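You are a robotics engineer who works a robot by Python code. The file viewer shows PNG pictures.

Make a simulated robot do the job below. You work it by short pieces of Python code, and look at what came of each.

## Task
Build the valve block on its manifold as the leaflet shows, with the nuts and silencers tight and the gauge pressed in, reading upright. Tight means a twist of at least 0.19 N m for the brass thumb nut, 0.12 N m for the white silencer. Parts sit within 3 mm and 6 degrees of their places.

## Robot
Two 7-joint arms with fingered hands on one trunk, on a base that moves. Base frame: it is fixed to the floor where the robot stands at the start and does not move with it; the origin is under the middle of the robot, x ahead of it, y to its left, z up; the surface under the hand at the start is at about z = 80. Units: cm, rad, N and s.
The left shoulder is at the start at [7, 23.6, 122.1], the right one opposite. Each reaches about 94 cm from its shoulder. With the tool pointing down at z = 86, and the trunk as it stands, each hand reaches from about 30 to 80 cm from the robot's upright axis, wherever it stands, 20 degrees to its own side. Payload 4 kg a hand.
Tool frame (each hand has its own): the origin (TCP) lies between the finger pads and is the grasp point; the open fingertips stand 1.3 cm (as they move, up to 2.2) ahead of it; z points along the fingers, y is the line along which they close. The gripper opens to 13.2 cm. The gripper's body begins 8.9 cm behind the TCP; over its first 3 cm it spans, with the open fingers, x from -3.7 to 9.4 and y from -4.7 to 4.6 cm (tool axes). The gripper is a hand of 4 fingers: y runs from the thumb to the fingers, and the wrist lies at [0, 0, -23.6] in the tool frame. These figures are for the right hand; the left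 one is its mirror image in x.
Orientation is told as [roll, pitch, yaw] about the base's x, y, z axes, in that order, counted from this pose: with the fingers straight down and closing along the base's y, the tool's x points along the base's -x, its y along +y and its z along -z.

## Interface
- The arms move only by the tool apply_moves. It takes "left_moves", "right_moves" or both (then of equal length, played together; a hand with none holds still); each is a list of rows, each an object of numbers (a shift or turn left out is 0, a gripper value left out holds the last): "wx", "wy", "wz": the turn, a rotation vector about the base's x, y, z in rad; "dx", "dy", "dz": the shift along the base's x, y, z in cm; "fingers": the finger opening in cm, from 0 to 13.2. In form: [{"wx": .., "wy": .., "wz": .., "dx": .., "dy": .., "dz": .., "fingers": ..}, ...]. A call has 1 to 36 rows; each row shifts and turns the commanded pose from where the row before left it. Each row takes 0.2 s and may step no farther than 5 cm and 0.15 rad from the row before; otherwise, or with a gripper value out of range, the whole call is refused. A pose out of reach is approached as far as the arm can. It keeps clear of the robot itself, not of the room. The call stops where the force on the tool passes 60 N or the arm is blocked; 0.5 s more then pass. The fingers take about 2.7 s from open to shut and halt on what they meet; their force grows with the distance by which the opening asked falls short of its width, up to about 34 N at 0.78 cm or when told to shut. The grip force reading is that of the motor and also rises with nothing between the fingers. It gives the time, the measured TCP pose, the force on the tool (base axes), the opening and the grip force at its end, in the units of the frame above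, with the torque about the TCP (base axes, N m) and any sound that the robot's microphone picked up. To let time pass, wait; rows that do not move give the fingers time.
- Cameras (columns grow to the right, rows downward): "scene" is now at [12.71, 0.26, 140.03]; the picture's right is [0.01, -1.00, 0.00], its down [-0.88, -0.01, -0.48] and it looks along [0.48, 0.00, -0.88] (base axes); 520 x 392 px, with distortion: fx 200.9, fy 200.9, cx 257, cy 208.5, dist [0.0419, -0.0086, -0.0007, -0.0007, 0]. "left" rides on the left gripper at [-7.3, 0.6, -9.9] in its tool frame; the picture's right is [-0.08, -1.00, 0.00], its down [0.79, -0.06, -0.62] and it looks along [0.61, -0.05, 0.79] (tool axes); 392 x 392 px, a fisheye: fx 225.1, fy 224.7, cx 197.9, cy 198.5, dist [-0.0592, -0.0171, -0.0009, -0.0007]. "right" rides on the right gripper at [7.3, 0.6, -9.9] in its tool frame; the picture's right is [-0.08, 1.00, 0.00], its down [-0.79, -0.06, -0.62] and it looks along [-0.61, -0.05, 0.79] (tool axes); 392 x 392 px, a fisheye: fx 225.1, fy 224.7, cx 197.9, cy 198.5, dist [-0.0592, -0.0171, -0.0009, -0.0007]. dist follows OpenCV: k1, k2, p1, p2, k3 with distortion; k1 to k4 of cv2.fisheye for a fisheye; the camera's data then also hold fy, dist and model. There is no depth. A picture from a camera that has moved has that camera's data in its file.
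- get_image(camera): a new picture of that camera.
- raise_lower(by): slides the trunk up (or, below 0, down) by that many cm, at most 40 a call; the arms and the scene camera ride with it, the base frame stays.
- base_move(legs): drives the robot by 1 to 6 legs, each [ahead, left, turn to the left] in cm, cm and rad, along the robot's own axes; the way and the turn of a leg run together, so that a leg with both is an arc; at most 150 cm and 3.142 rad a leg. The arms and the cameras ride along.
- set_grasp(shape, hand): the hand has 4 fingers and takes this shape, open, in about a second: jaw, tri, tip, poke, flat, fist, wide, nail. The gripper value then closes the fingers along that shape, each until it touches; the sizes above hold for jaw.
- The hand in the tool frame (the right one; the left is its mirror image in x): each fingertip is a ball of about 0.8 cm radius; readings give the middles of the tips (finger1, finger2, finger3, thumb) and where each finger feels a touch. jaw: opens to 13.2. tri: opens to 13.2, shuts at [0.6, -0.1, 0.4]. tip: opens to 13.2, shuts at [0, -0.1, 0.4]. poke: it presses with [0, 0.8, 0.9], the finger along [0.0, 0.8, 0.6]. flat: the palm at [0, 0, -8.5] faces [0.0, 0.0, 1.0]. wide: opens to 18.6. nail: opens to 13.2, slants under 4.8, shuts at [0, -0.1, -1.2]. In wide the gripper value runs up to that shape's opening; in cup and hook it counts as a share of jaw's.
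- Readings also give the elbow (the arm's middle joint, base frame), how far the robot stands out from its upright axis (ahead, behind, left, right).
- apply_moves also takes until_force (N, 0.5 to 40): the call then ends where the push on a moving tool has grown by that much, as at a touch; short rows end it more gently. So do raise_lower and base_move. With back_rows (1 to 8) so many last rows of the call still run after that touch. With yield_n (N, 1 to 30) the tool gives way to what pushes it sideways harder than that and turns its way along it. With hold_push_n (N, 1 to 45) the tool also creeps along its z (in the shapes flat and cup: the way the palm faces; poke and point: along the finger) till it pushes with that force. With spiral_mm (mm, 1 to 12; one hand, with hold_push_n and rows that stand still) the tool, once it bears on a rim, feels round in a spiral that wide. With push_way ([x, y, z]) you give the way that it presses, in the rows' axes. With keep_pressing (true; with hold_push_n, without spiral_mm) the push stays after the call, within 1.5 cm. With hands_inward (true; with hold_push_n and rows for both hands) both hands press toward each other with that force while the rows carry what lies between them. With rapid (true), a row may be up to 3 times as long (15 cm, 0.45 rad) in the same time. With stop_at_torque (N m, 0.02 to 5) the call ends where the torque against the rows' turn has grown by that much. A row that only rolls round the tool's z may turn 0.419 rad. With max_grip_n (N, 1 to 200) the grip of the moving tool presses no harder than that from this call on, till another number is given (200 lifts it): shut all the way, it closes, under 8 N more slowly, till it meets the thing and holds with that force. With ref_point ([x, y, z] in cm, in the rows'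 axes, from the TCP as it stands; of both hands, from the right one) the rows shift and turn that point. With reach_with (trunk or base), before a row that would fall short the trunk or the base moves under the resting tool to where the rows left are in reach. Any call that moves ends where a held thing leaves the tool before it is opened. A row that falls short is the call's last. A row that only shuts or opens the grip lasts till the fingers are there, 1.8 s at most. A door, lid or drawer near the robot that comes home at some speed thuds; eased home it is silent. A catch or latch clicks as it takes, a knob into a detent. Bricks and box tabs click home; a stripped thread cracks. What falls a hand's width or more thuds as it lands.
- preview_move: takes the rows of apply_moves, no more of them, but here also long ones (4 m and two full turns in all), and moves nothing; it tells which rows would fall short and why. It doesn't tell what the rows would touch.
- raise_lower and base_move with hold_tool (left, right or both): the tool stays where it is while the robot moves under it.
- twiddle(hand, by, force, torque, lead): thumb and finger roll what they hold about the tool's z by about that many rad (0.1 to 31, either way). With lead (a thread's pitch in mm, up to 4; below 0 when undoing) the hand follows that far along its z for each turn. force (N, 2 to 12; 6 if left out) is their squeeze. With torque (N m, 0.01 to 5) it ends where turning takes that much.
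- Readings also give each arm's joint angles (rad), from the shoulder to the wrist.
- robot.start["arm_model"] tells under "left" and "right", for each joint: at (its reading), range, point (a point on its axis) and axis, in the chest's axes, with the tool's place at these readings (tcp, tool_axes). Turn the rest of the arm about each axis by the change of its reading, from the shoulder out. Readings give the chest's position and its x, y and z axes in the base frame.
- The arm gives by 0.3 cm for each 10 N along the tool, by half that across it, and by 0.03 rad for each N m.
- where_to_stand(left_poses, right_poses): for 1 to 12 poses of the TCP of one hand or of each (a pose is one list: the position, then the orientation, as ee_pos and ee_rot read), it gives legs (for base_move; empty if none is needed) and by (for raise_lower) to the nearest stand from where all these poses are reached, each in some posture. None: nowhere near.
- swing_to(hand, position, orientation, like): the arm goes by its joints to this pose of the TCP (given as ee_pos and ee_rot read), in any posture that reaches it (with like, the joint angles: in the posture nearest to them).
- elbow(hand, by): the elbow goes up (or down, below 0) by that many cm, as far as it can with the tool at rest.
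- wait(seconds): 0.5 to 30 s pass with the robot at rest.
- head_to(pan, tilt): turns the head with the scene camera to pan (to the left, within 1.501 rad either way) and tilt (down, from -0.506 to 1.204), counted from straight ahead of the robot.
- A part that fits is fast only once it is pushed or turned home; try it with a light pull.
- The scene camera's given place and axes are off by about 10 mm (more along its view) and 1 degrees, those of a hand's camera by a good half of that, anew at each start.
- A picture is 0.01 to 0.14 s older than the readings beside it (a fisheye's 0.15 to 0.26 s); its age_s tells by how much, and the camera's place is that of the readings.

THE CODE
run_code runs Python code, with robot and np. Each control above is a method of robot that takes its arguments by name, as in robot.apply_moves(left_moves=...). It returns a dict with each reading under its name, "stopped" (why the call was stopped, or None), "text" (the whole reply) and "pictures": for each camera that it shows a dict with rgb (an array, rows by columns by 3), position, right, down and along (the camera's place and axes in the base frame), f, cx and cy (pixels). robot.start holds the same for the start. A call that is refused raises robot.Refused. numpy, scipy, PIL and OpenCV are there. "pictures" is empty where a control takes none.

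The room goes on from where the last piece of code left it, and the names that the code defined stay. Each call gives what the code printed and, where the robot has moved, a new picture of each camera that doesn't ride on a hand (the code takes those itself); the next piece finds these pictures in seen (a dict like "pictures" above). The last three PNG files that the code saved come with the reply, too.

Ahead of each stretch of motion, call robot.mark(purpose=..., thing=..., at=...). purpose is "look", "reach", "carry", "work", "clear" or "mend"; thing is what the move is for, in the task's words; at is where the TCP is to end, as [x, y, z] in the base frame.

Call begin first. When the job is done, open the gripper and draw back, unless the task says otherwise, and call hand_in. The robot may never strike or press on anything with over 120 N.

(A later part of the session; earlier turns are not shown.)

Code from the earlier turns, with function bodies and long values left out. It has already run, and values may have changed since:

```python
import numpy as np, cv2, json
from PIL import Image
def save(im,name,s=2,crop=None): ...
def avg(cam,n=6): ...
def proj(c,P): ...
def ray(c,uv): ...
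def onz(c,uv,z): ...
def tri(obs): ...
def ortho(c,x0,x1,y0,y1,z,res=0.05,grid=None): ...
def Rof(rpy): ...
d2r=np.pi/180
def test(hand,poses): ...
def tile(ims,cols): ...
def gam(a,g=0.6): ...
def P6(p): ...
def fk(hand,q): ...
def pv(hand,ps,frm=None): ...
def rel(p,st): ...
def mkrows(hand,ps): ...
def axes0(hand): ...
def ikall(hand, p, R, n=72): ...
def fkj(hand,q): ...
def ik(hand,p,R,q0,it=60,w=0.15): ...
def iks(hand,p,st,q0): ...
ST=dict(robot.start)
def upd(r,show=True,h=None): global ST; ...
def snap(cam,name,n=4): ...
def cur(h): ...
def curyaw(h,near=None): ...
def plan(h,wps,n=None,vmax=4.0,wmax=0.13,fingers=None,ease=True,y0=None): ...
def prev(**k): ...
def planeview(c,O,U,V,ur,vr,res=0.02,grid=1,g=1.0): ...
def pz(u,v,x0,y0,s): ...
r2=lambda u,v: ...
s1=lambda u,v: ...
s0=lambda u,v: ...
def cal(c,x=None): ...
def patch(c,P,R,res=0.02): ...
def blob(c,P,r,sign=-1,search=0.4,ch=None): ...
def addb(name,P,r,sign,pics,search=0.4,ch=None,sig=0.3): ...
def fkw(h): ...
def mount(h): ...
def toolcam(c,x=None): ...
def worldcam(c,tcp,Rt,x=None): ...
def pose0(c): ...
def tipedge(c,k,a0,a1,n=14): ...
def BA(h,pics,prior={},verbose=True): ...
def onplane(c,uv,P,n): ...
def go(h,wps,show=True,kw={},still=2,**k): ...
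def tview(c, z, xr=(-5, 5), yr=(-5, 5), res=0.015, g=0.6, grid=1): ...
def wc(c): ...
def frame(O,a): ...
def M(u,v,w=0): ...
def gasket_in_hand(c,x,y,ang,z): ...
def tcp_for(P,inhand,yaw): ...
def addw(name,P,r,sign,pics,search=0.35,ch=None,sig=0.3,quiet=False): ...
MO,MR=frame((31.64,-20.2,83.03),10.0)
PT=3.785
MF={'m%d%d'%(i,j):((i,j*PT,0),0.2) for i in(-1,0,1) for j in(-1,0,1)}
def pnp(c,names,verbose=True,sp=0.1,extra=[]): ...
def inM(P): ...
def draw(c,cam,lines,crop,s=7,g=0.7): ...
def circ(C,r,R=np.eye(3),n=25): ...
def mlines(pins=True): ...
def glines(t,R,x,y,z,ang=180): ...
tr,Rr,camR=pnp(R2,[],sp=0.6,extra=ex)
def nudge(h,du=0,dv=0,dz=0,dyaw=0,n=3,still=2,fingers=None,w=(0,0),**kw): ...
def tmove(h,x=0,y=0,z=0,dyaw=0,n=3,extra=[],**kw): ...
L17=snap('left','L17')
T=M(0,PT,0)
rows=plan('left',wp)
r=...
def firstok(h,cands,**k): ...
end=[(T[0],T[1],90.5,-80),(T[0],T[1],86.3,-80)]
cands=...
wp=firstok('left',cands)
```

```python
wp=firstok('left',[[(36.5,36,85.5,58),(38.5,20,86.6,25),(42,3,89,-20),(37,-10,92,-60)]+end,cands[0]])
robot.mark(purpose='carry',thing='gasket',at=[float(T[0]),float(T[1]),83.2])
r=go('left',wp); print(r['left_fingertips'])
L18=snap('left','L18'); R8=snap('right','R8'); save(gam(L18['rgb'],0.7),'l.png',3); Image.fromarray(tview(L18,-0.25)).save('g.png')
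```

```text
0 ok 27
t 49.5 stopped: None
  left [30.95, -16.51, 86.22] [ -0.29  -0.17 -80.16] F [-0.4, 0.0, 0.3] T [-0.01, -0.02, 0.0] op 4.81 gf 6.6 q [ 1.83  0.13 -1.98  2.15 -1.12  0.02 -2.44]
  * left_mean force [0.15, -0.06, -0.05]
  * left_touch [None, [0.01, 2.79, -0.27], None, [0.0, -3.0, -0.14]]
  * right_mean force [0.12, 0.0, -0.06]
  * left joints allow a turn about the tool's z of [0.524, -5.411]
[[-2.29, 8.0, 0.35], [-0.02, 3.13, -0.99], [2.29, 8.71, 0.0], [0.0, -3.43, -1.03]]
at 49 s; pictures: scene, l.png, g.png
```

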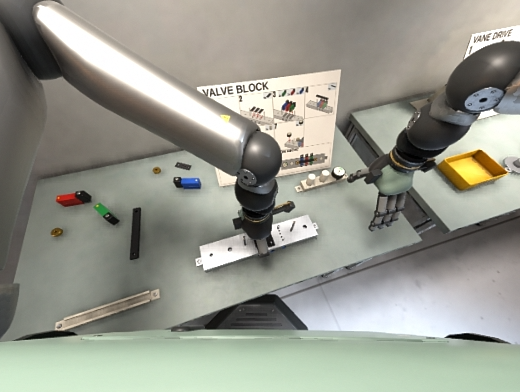

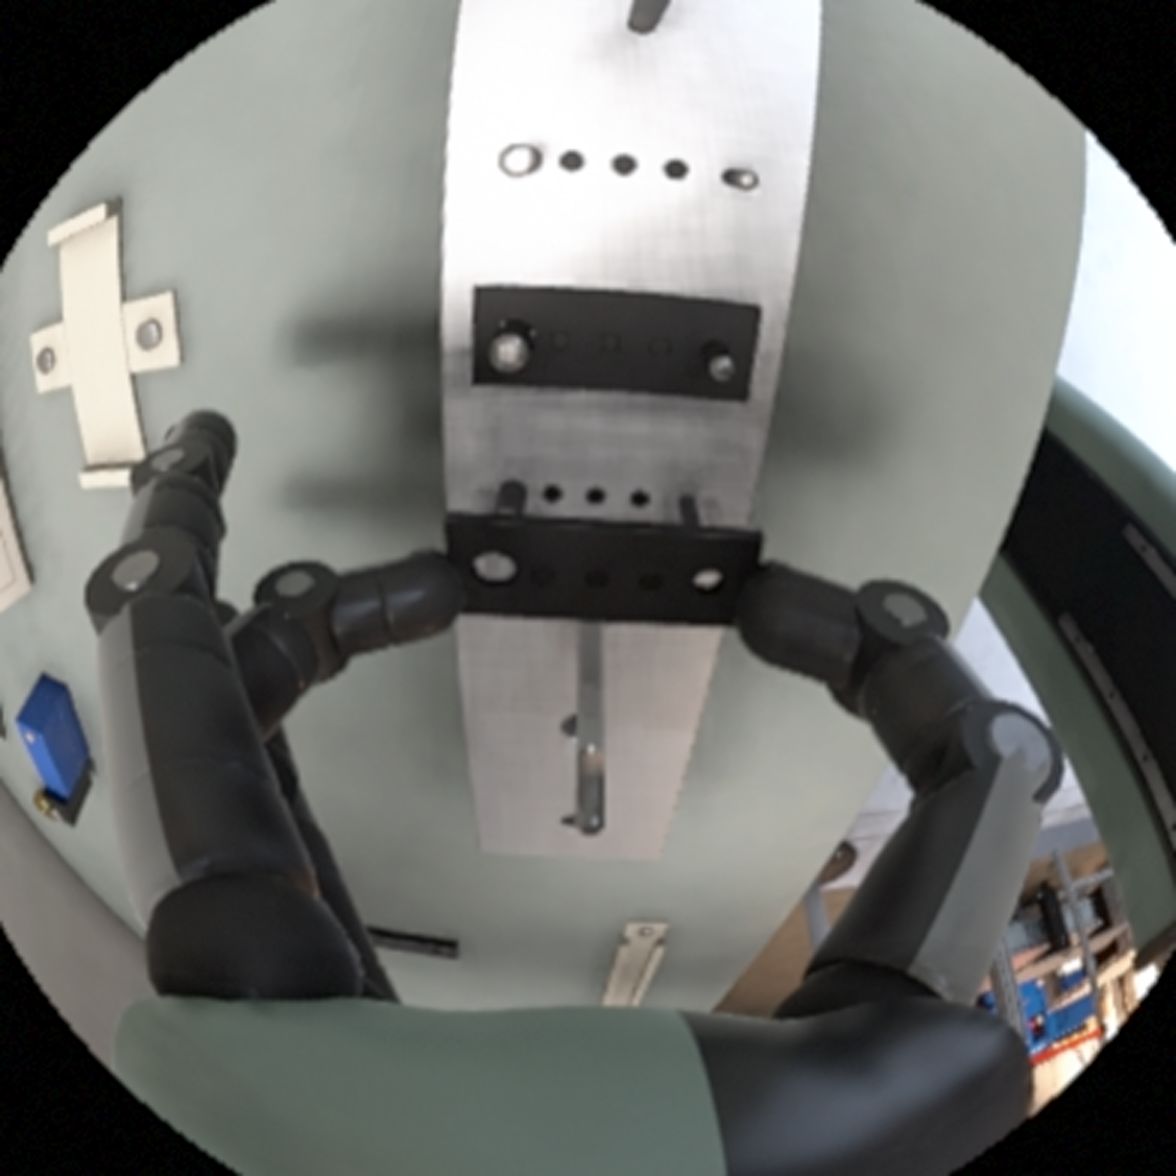

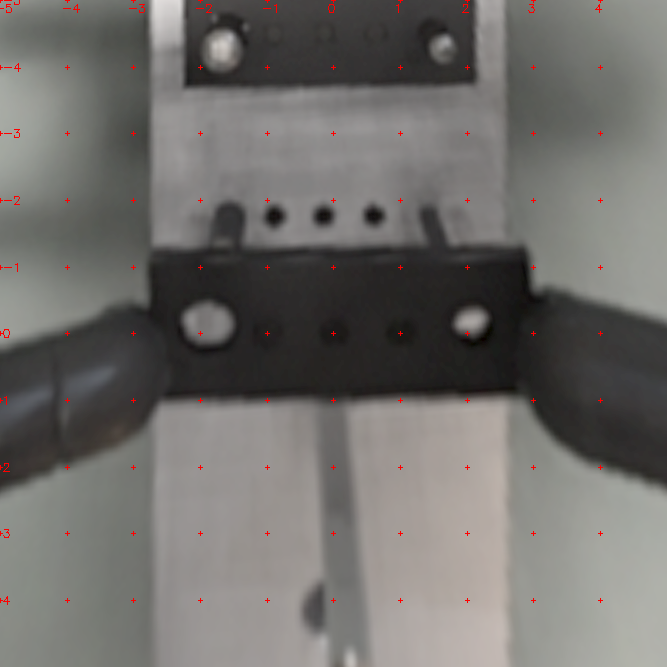

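```python
t,R,cam=pnp(L18,['m11','m01','m-11','m1-1','m0-1','m-1-1'])
def holes_in_hand(c,zmid,pts,search=0.3):
    return np.array([blob(toolcam(c),(x,y,zmid),r,1,search)[1] for x,y,r in pts])
H=holes_in_hand(L18,-0.05,[(0,1.9,.4),(0,-2.1,.3)]); print(H.round(2),np.linalg.norm(H[0]-H[1]))
print('holes',(inM(t+H@R.T)-[0,PT,0]).round(2))
gl=glines(t,R,H[:,0].mean(),H[:,1].mean(),-0.18,90)
Image.fromarray(draw(L18,cam,mlines()+gl,np.array([130,85,280,225]),7,0.55)).save('l.png')
Image.fromarray(np.hstack([draw(R8,camR,mlines()+gl,np.array([175,255,235,325]),12),draw(R8,camR,[],np.array([175,255,235,325]),12)])).save('r.png')
```

```text
pnp d [ 0.05 -0.04  0.05] [-0.01 -0.01  0.08] [('m11', [-0.2, -0.0], 20), ('m01', [0.1, 0.0], 21), ('m-11', [0.0, 0.0], 21), ('m1-1', [-0.0, 0.0], 53), ('m0-1', [-0.0, -0.2], 54), ('m-1-1', [0.1, 0.1], 57)]
[[-0.02  1.91 -0.05]
 [-0.04 -2.11 -0.05]] 4.017728132351986
holes [[ 1.93 -0.17  3.21]
 [-2.09 -0.18  3.23]]
at 49 s; pictures: l.png, r.png
```

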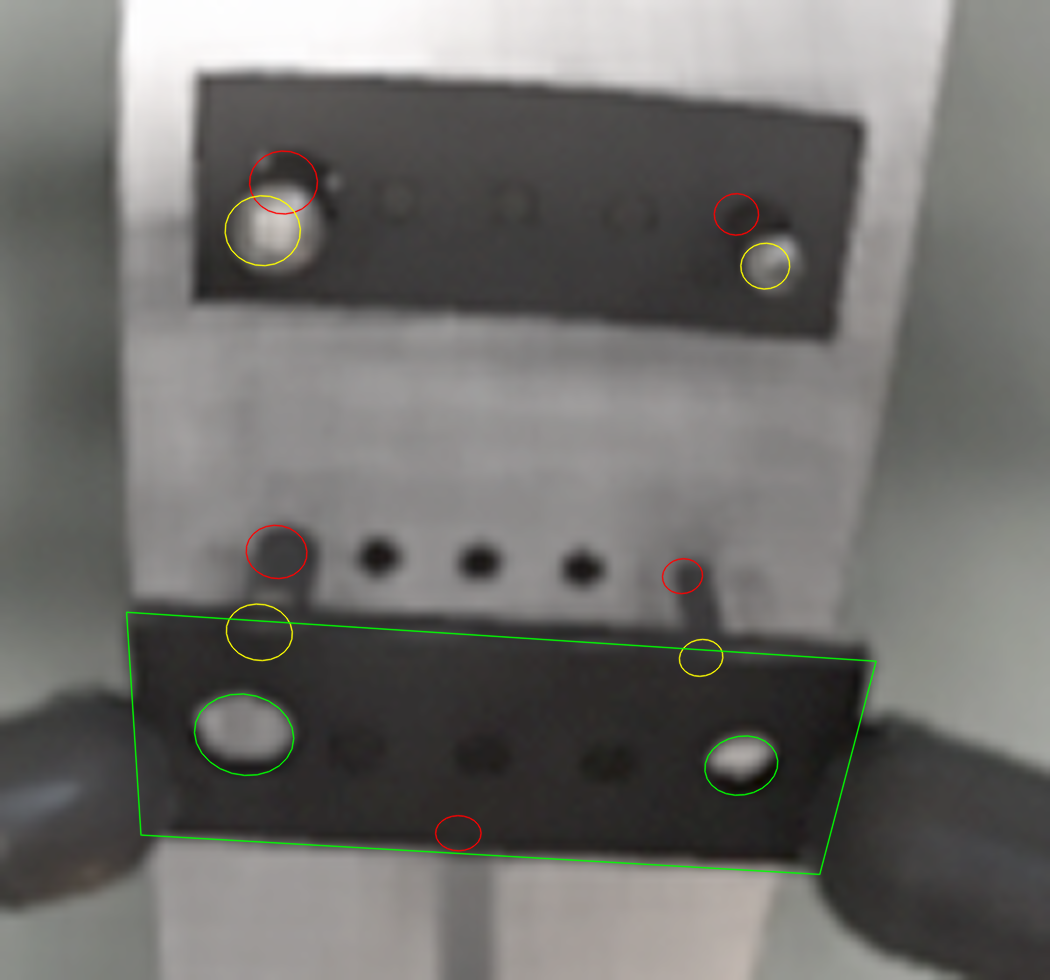

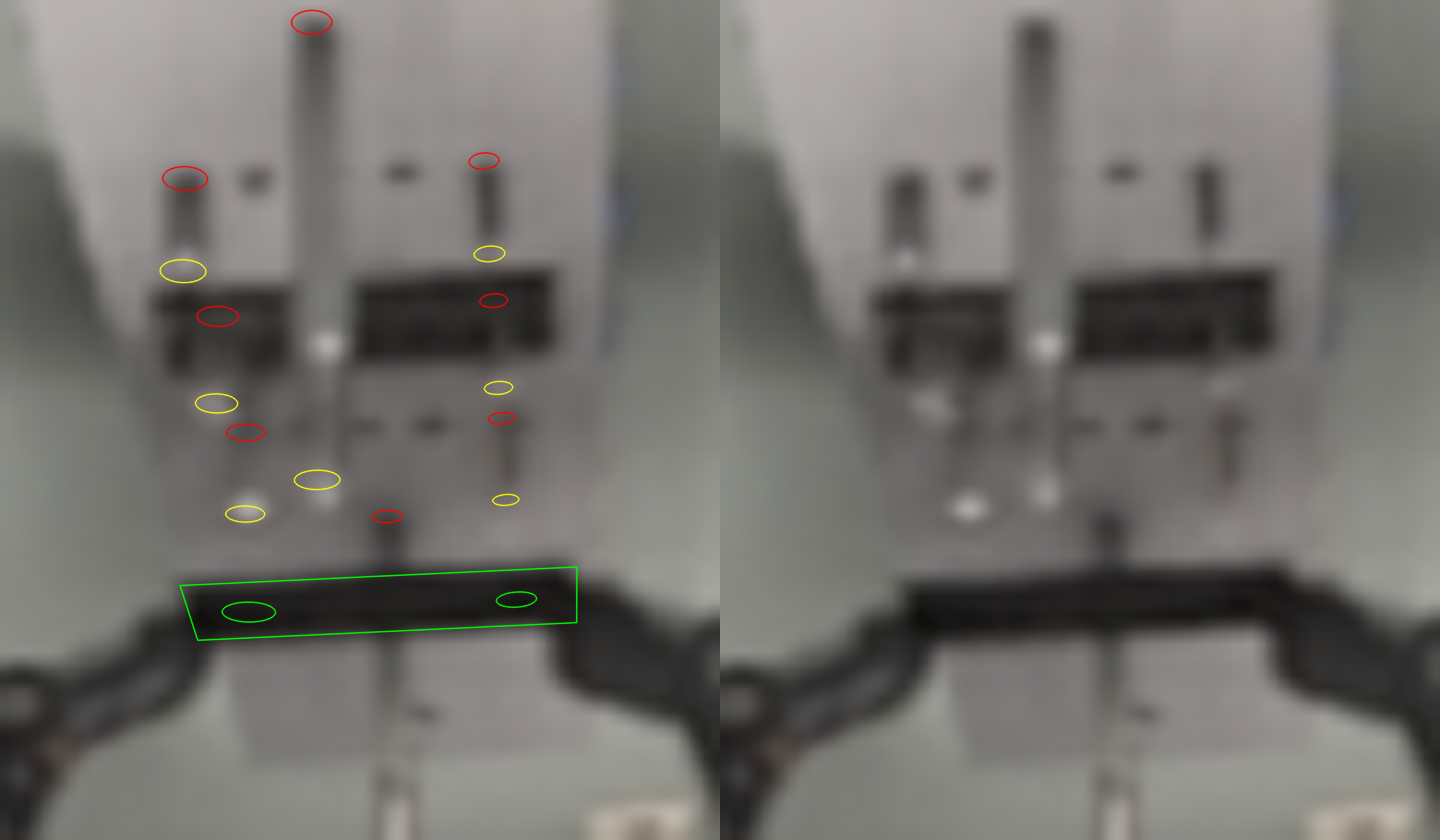

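```python
MO=M(-0.06,0,0)
MF.update({'m%d%d'%(i,j):((i+0.06,j*PT,0),0.2) for i in(-1,0,1) for j in(-1,0,1)})
r=nudge('left',0.02,0.17,-1.35,n=4,until_force=3)
L19=snap('left','L19')
t,R,cam=pnp(L19,['m1-1','m0-1','m-1-1'])
H=holes_in_hand(L18,-0.05,[(0,1.9,.4),(0,-2.1,.3)]); print('holes',(inM(t+H@R.T)-[0,PT,0]).round(2))
gl=glines(t,R,H[:,0].mean(),H[:,1].mean(),-0.18,90)
Image.fromarray(draw(L19,cam,mlines()+gl,np.array([130,85,280,225]),7,0.55)).save('l.png')
```

```text
t 50.8 stopped: None
  left [30.88, -16.34, 84.93] [ -0.17  -0.17 -80.16] F [0.6, -0.1, 0.1] T [0.01, 0.0, 0.0] op 4.81 gf 7.4 q [ 1.8   0.12 -2.    2.14 -1.11 -0.01 -2.44]
  * left_mean force [-0.12, -0.3, -0.09]
  * left_touch [None, [0.01, 2.74, -0.34], None, [-0.12, -3.06, -0.06]]
  * right_mean force [0.19, 0.13, 0.25]
  * left joints allow a turn about the tool's z of [0.524, -5.411]
pnp d [-0.01  0.03  0.06] [ 0.   -0.02  0.04] [('m1-1', [-0.1, -0.1], 54), ('m0-1', [-0.0, 0.0], 56), ('m-1-1', [0.2, 0.0], 56)]
holes [[ 1.88  0.05  1.94]
 [-2.14  0.04  1.96]]
at 51 s; pictures: scene, l.png
```

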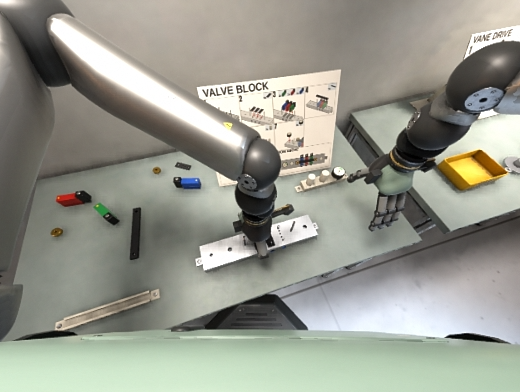

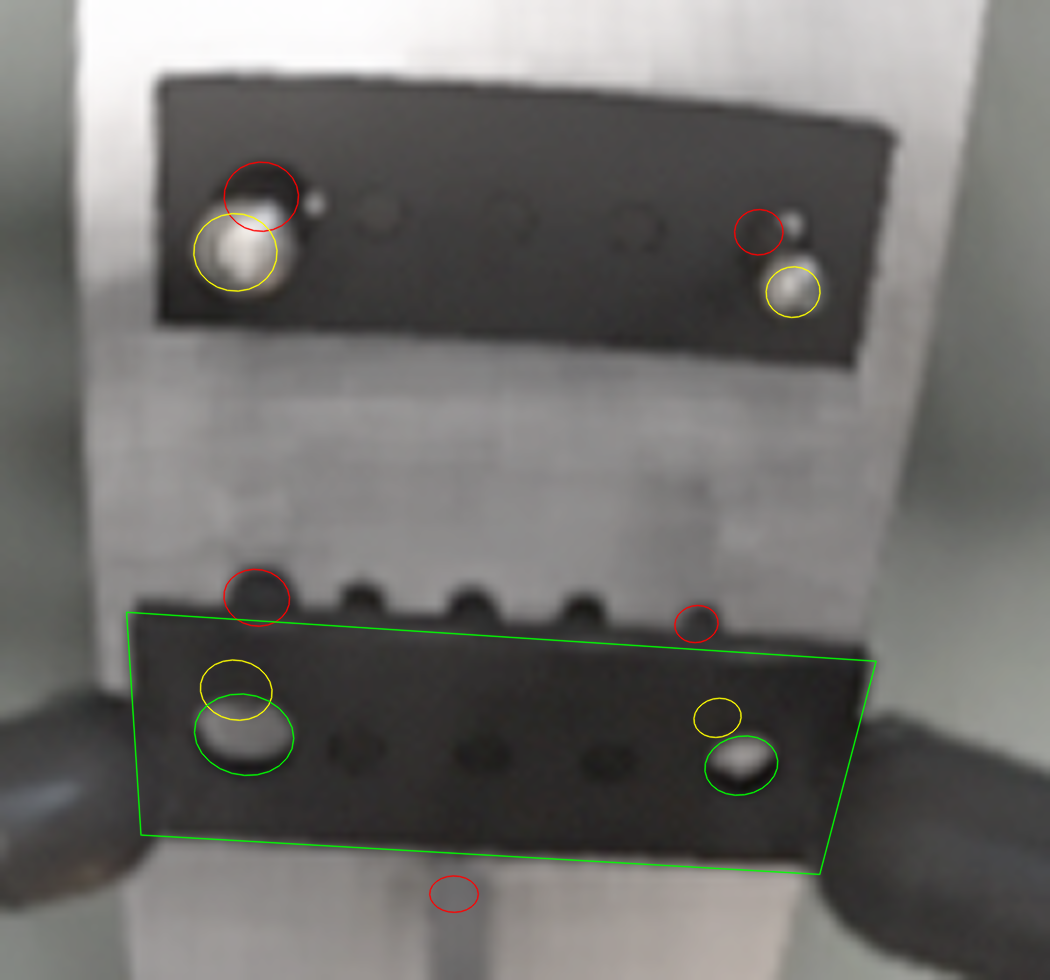

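```python
def rowsM(steps):
    out=[]
    for s in steps:
        d=MR@np.array(s[:3],float); out.append(dict(dx=float(d[0]),dy=float(d[1]),dz=float(d[2]),wz=(s[3]*d2r if len(s)>3 else 0.0)))
    return out
r=upd(robot.apply_moves(left_moves=rowsM([(0.12,-0.04,-0.1)]+[(0,0,-0.2)]*3+[(0,0,-0.3)]*3+[(0,0,-0.15)]),until_force=3.5),h='left')
L20=snap('left','L20')
Image.fromarray(draw(L20,cam,[],np.array([130,85,280,225]),7,0.55)).save('l.png')
```

```text
t 52.1 stopped: stopped in row 4 (left hand): the force on the tool changed by as much as was asked; the commanded pose now lies on the row's line, as far along as the tool got
  left [31.09, -16.28, 84.54] [ -0.29  -0.17 -80.16] F [1.2, 0.0, 0.6] T [0.02, -0.03, 0.01] op 4.96 gf 7.8 q [ 1.8   0.13 -2.01  2.13 -1.1  -0.02 -2.45]
  * left_touch [None, [-0.01, 2.79, -0.27], None, [-0.14, -3.0, -0.14]]
  * left joints allow a turn about the tool's z of [0.524, -5.411]
  * stopped in row 4 (left hand) the force on the tool changed by as much as was asked; the commanded pose now lies on the row's line, as far along as the tool got
at 52 s; pictures: scene, l.png
```

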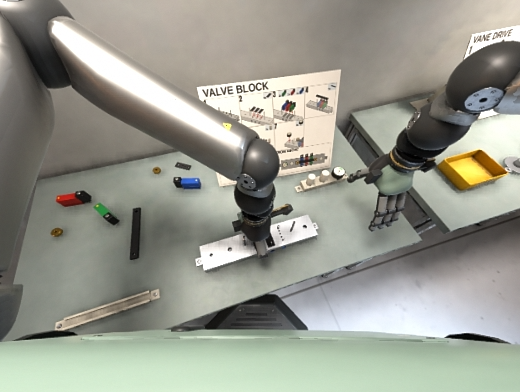

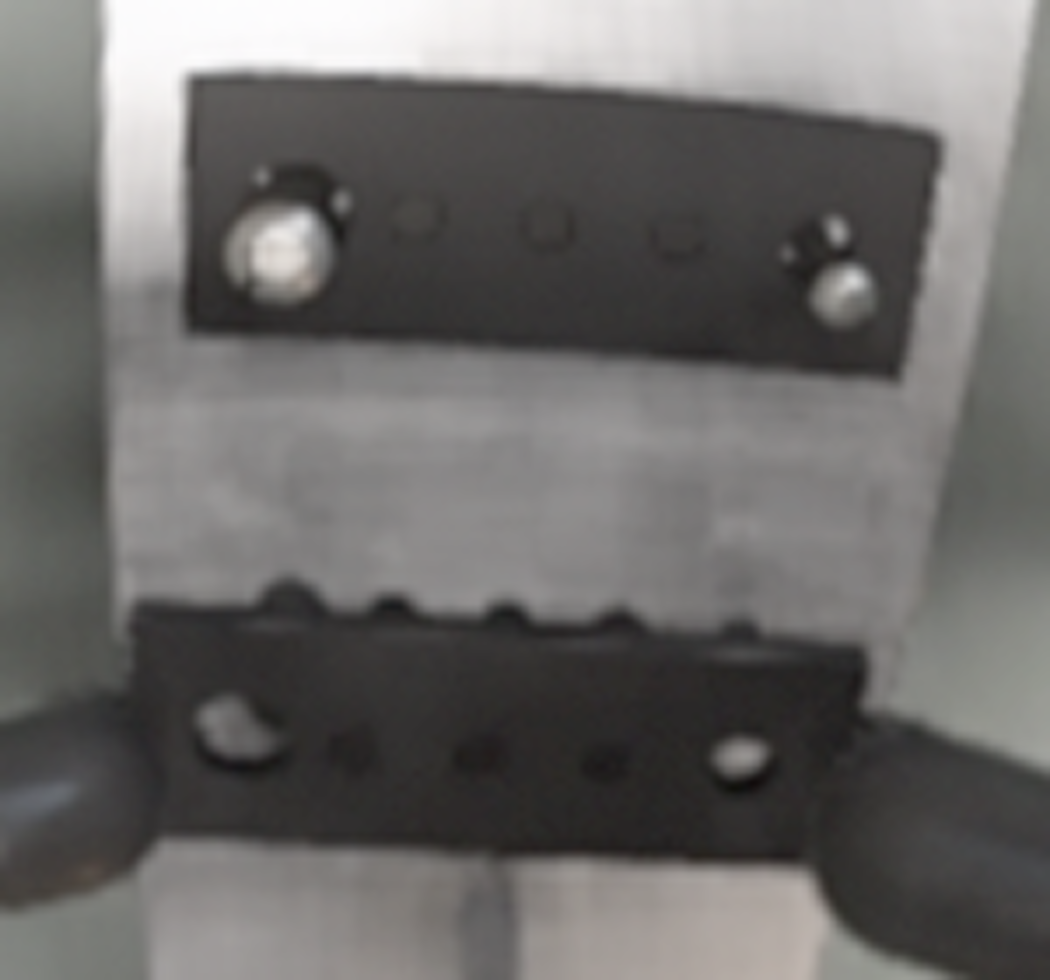

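```python
t,R,cam=pnp(L20,['m1-1','m0-1','m-1-1'])
H=holes_in_hand(L18,-0.05,[(0,1.9,.4),(0,-2.1,.3)])+[0,0.02,0]; print('holes',(inM(t+H@R.T)-[0,PT,0]).round(2))
gl=glines(t,R,H[:,0].mean(),H[:,1].mean(),-0.18,90)
Image.fromarray(draw(L20,cam,mlines()+gl,np.array([130,85,280,225]),7,0.55)).save('l.png')
print(ST['chest position'],ST['chest axes'],ST['robot x, y, heading'],ST['trunk travel left (down, up)'],fkw('left'))
```

```text
pnp d [-0.01  0.02  0.05] [ 0.   -0.02  0.04] [('m1-1', [-0.1, -0.0], 54), ('m0-1', [0.0, -0.0], 56), ('m-1-1', [0.1, 0.1], 54)]
holes [[ 2.19  0.13  1.6 ]
 [-1.82  0.12  1.62]]
[-3.17, -12.34, 122.22] [[0.9903, -0.1389, -0.0033], [0.1389, 0.9903, 0.0013], [0.0031, -0.0017, 1.0]] [-3.06, -12.42, -0.138] [-70.1, 23.9] (array([ 30.78743044, -16.48661561,  84.75287412]), array([-6.32598893e-02, -8.17430057e-02, -8.01929365e+01]))
at 52 s; pictures: l.png
```

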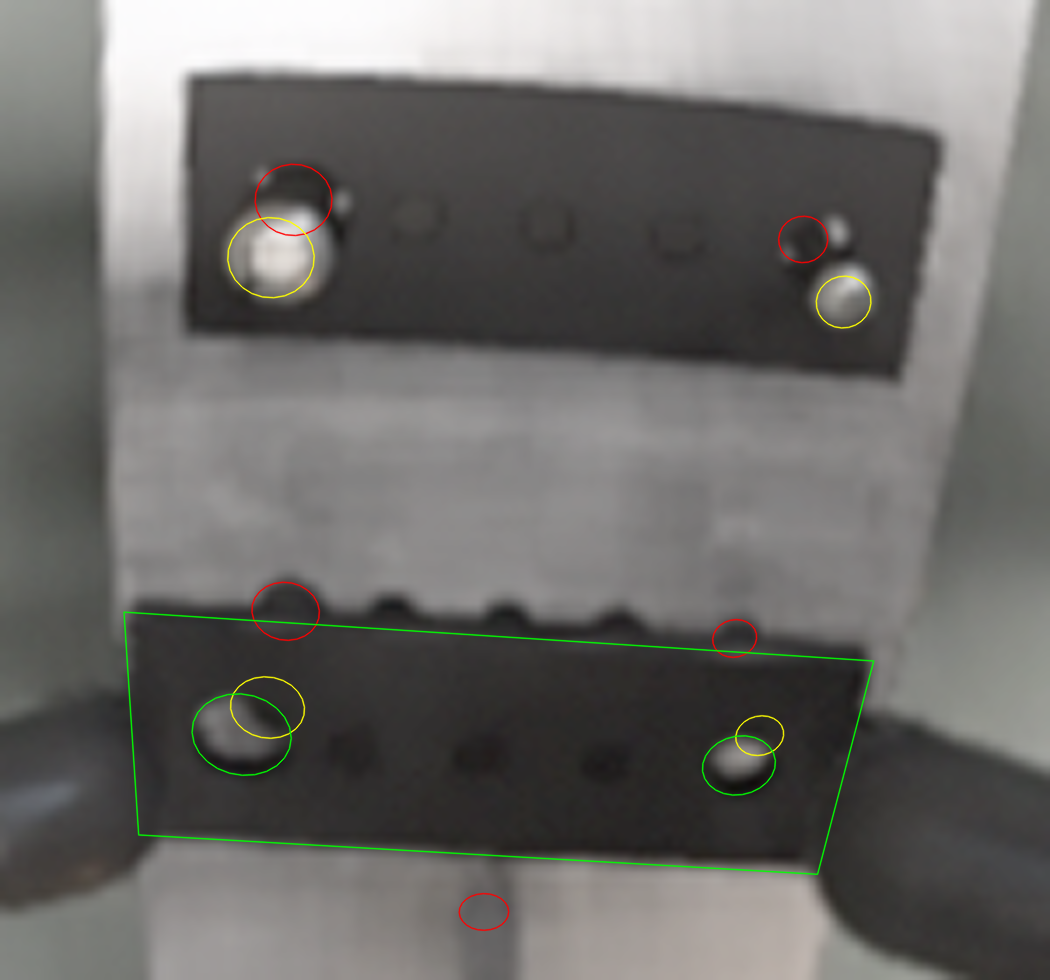

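```python
r=upd(robot.apply_moves(left_moves=rowsM([(-0.17,-0.09,0.03)]+[(0,0,-0.12)]*3+[(0,0,-0.25)]*4),until_force=4),h='left')
L21=snap('left','L21')
t,R,cam=pnp(L21,['m1-1','m0-1','m-1-1']); print('holes',(inM(t+H@R.T)-[0,PT,0]).round(2))
Image.fromarray(draw(L21,cam,[],np.array([130,85,280,225]),7,0.55)).save('l.png')
```

```text
t 53.7 stopped: stopped in row 6 (left hand): the force on the tool changed by as much as was asked; the commanded pose now lies on the row's line, as far along as the tool got
  left [30.9, -16.54, 84.48] [ -0.17  -0.17 -80.16] F [0.3, 2.9, 1.1] T [-0.04, -0.01, -0.06] op 4.91 gf 6.8 q [ 1.79  0.12 -2.01  2.13 -1.1  -0.02 -2.45]
  * left_touch [None, [-0.01, 2.82, -0.33], None, [0.05, -3.03, -0.03]]
  * left joints allow a turn about the tool's z of [0.524, -5.411]
  * stopped in row 6 (left hand) the force on the tool changed by as much as was asked; the commanded pose now lies on the row's line, as far along as the tool got
pnp d [0.01 0.06 0.02] [-0. -0.  0.] [('m1-1', [-0.1, -0.0], 50), ('m0-1', [0.0, 0.0], 53), ('m-1-1', [0.0, 0.1], 53)]
holes [[ 1.92 -0.02  1.51]
 [-2.1  -0.03  1.52]]
at 54 s; pictures: scene, l.png
```

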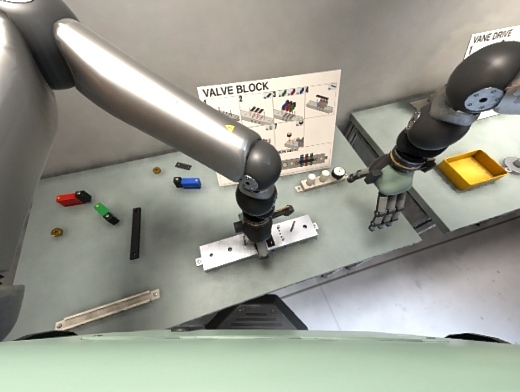

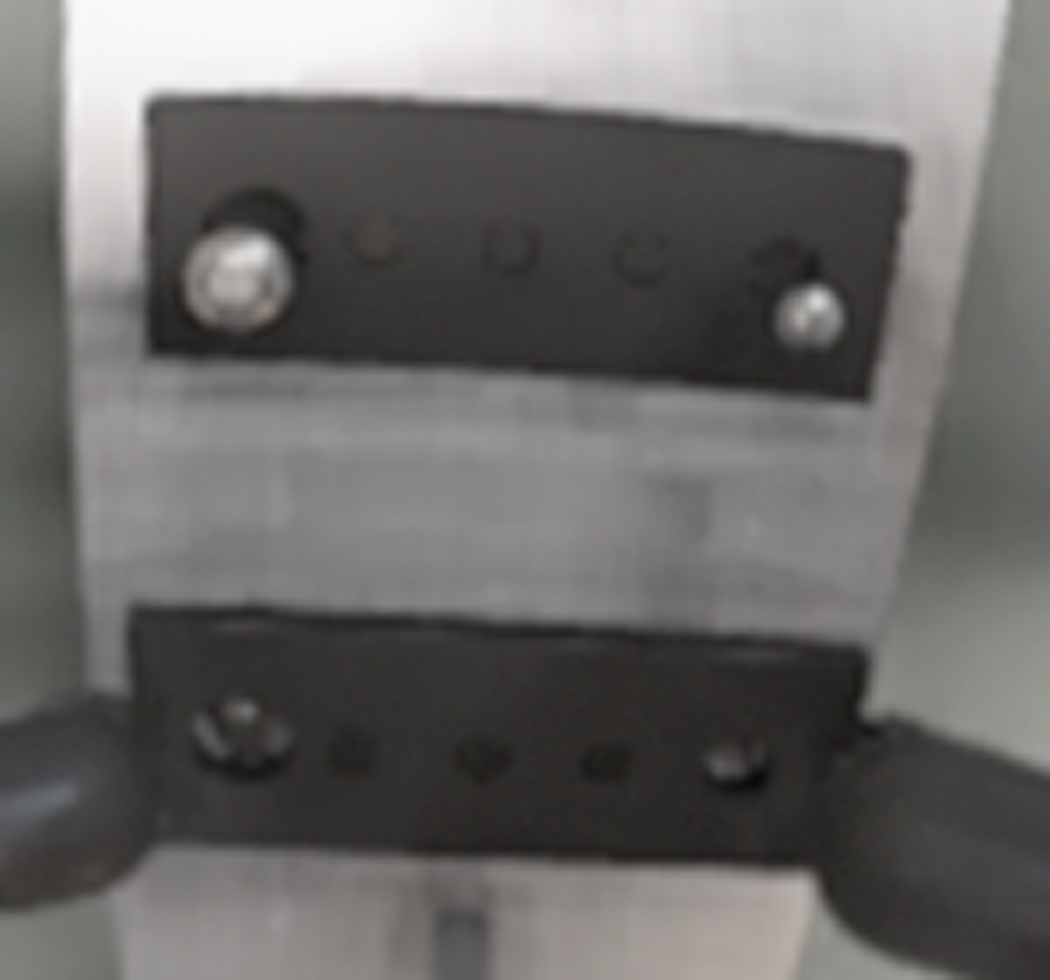

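```python
r=upd(robot.apply_moves(left_moves=rowsM([(0.04,0.11,-0.03)]+[(0,0,-0.15)]*2+[(0,0,-0.25)]*4),until_force=5),h='left')
L22=snap('left','L22')
t,R,cam=pnp(L22,['m1-1','m0-1','m-1-1']); print('holes',(inM(t+H@R.T)-[0,PT,0]).round(2))
Image.fromarray(draw(L22,cam,[],np.array([130,85,280,225]),7,0.55)).save('l.png')
```

```text
t 55.4 stopped: None
  left [30.91, -16.33, 83.17] [ -0.17  -0.17 -80.16] F [-0.2, 0.1, 0.6] T [0.01, 0.0, 0.0] op 4.91 gf 7.2 q [ 1.77  0.12 -2.03  2.11 -1.09 -0.05 -2.46]
  * left_touch [None, [0.0, 2.77, -0.28], None, [-0.02, -2.98, -0.04]]
  * left joints allow a turn about the tool's z of [0.524, -5.411]
pnp d [-0.02  0.04  0.23] [ 0.   -0.04  0.07] [('m1-1', [-0.2, -0.0], 53), ('m0-1', [-0.0, -0.0], 55), ('m-1-1', [0.3, 0.1], 54)]
holes [[ 1.93  0.05  0.32]
 [-2.09  0.04  0.33]]
at 55 s; pictures: scene, l.png
```

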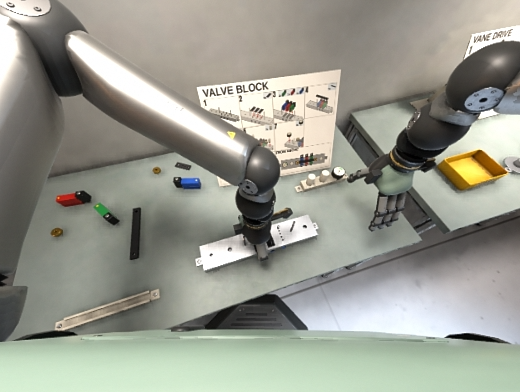

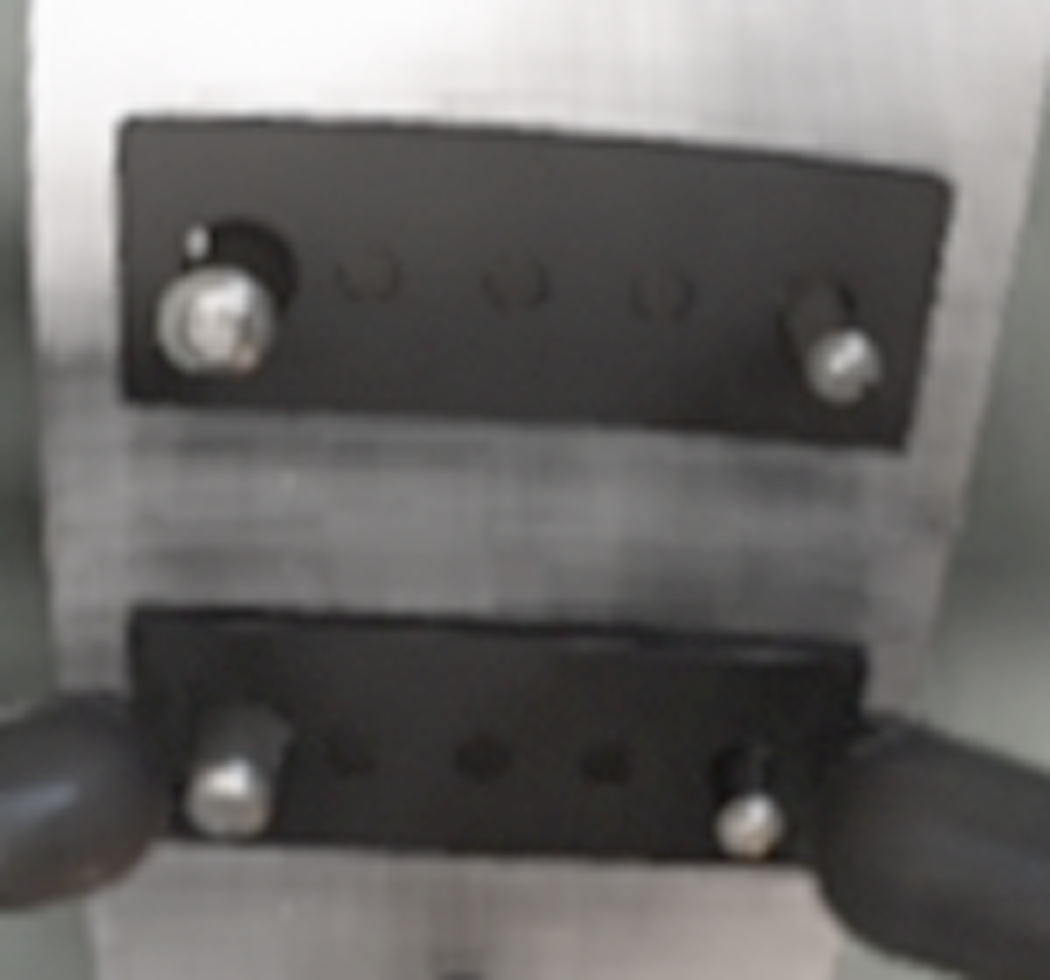

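```python
robot.mark(purpose='clear',thing='gasket',at=[30.9,-16.3,91.3])
rows=[dict(dz=0.15,fingers=5.7),dict(dz=0.25,fingers=5.7)]+[dict(dz=d,fingers=5.7) for d in (0.8,1.6,2.2,2.2,1.2)]
r=upd(robot.apply_moves(left_moves=rows),h='left')
L23=snap('left','L23'); R9=snap('right','R9')
Image.fromarray(draw(R9,camR,glines(M(0,PT,0.3),MR,0,0,0,0),np.array([175,245,230,315]),11)).save('r.png')
Image.fromarray(draw(L23,cam,[],np.array([130,35,280,175]),6,0.55)).save('l.png')
wp=firstok('left',[[(38,-6,93,-20),(50,7,92,65),(61,9,89.5,135)]],ease=False,y0=-80)
```

```text
t 57.3 stopped: None
  left [30.72, -16.51, 91.61] [ -0.17  -0.17 -80.16] F [1.0, -0.1, -0.3] T [0.01, 0.0, -0.01] op 5.73 gf 0.0 q [ 1.92  0.18 -1.88  2.2  -1.17  0.14 -2.4 ]
  * left joints allow a turn about the tool's z of [0.524, -5.411]
0 ok 29
at 57 s; pictures: scene, r.png, l.png
```

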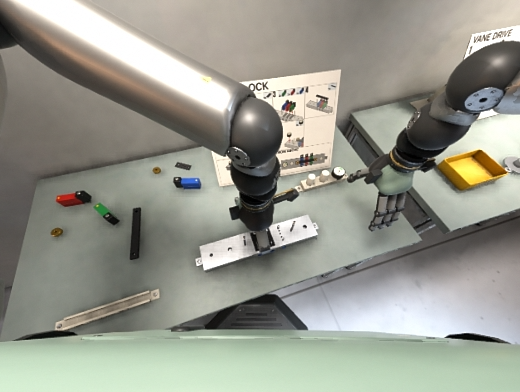

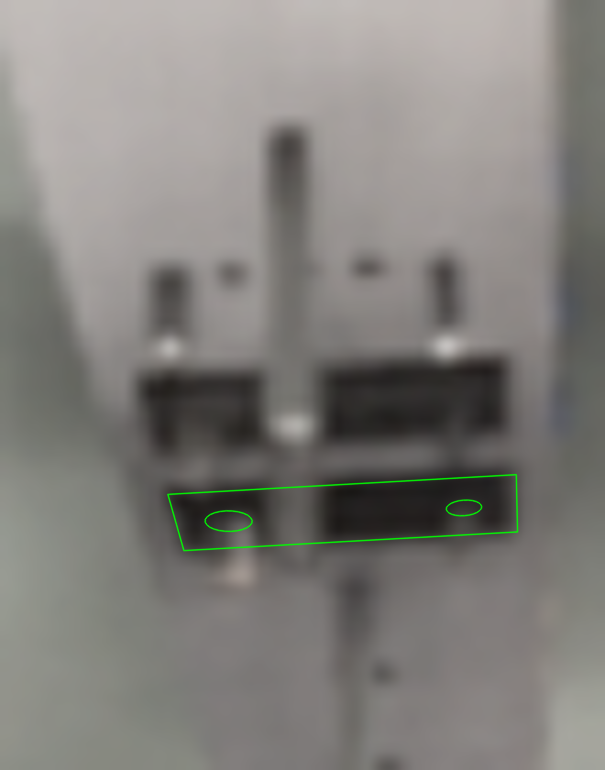

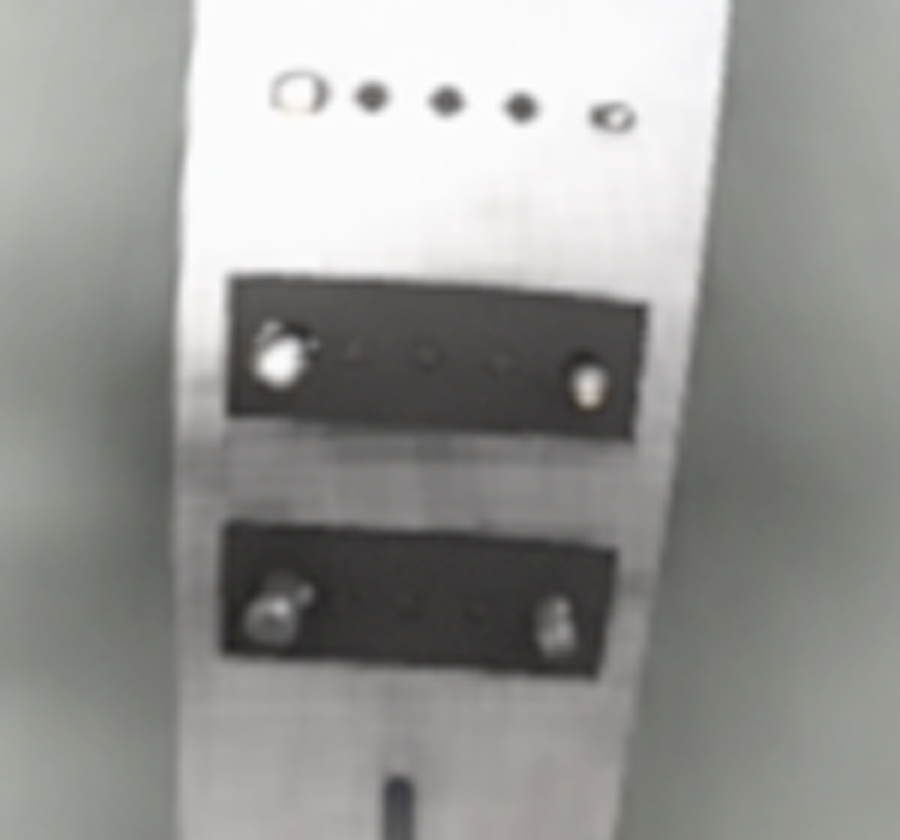

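```python
robot.mark(purpose='reach',thing='gasket',at=[64.7,6.5,80.4])
r=go('left',wp,ease=False,y0=-80)
L24=snap('left','L24'); save(gam(L24['rgb'],0.7),'l.png',3)
Image.fromarray(gam(ortho(wc(L24),50,76,-10,22,80.27,0.03,1),0.7)).save('g.png')
```

```text
t 63.8 stopped: None
  left [61.16, 9.13, 89.37] [  0.23   0.23 135.05] F [-0.1, -0.7, 0.1] T [0.02, -0.03, 0.0] op 5.73 gf 0.0 q [ 1.83  0.65 -2.07  1.38 -1.26  0.26  0.08]
  * left_mean force [0.4, 0.12, -0.06]
  * right_mean force [0.21, -0.08, 0.32]
  * left joints allow a turn about the tool's z of [3.316, -2.967]
at 64 s; pictures: scene, l.png, g.png
```

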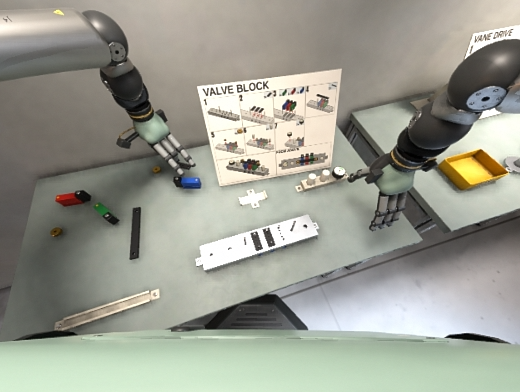

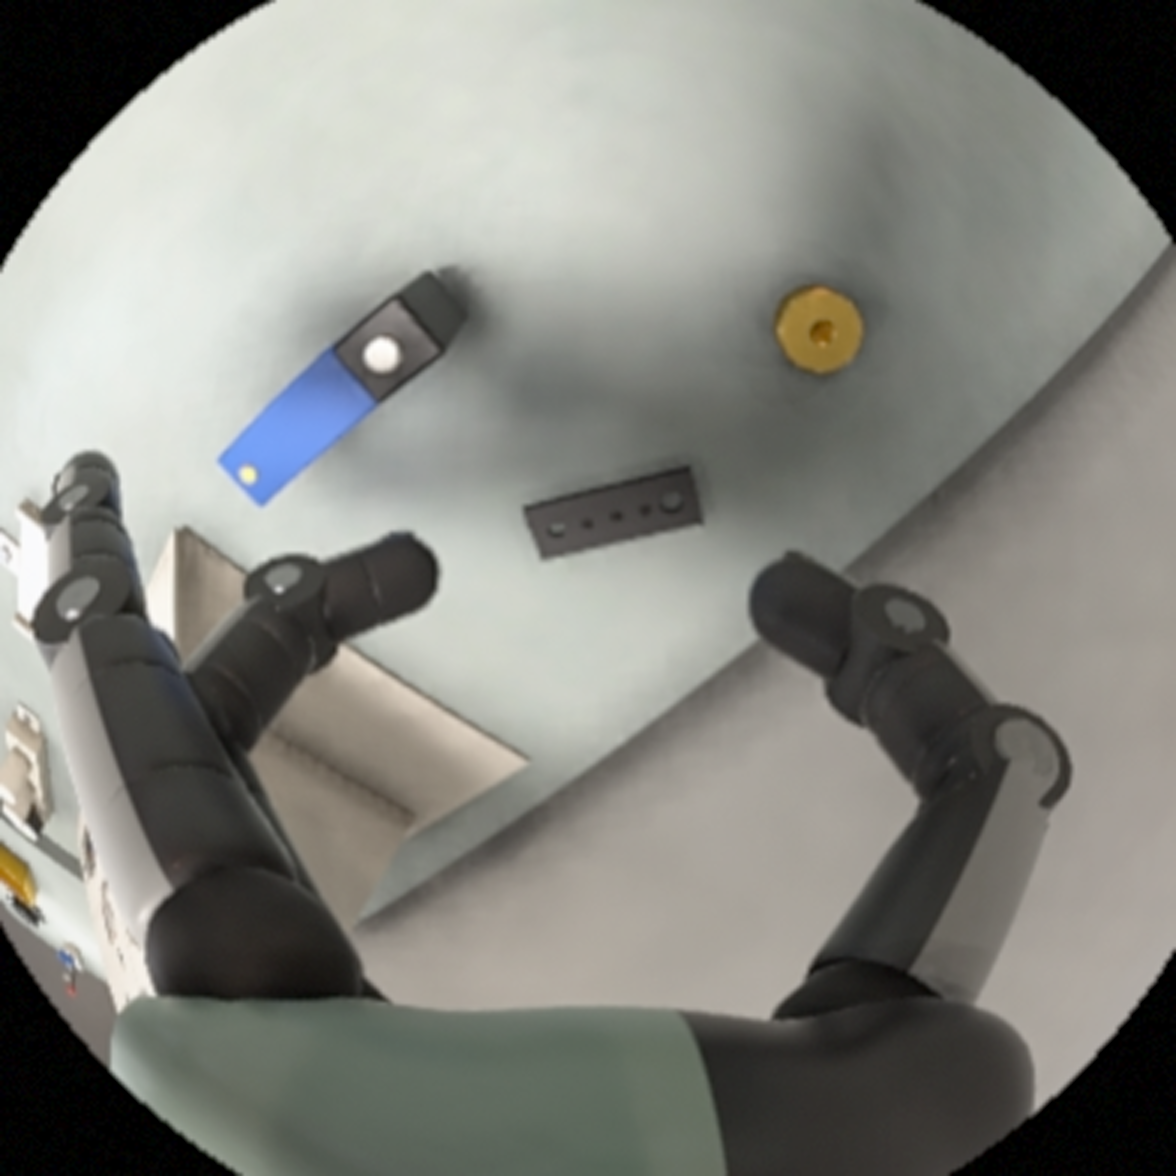

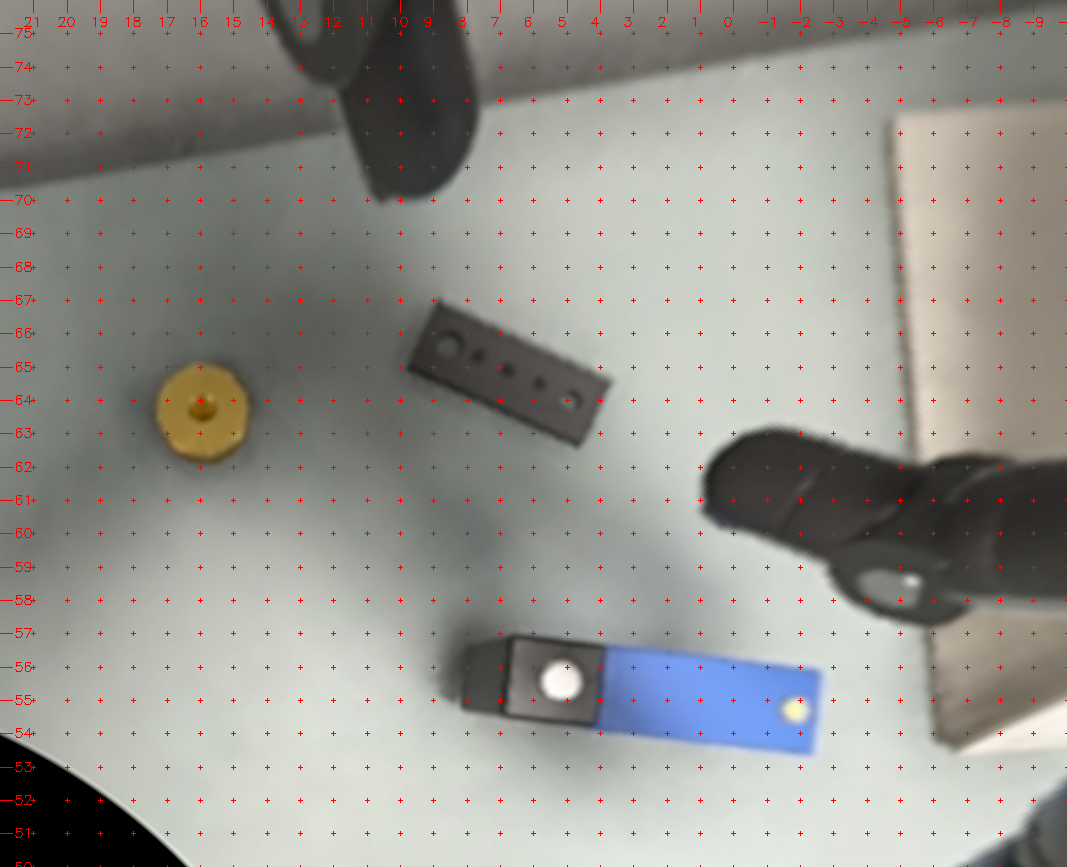

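```python
r=go('left',[(64.4,7.0,86.3,153),(64.87,6.74,81.6,155.7)],fingers=5.7,vmax=2.2); print(r['left_fingertips'])
L25=snap('left','L25'); save(gam(L25['rgb'],0.7),'l.png',2)
Image.fromarray(tview(L25,pose0(L25)[0][2]-80.27)).save('g.png'); print(pose0(L25)[0])
H=holes_in_hand(L25,pose0(L25)[0][2]-80.14,[(0,-2,.4),(0,2,.3)],0.5); print(H.round(2),np.linalg.norm(H[0]-H[1]))
```

```text
t 65.7 stopped: None
  left [64.93, 6.74, 81.59] [-2.300e-01 -6.000e-02  1.559e+02] F [0.7, 1.0, 0.2] T [0.0, -0.02, 0.01] op 5.73 gf 0.2 q [ 1.62  0.48 -2.04  1.05 -1.2   0.25  0.34]
  * left_mean force [0.06, -0.23, -0.28]
  * right_mean force [0.19, -0.12, 0.43]
  * left joints allow a turn about the tool's z of [3.665, -2.793]
[[-2.29, 10.31, -1.18], [0.01, 3.74, -0.53], [2.34, 10.15, -1.21], [-0.04, -3.78, -0.64]]
[64.95360331  6.61594611 81.51521505]
[[-0.35 -1.55  1.38]
 [-0.41  2.2   1.38]] 3.7512384116711797
at 66 s; pictures: scene, l.png, g.png
```

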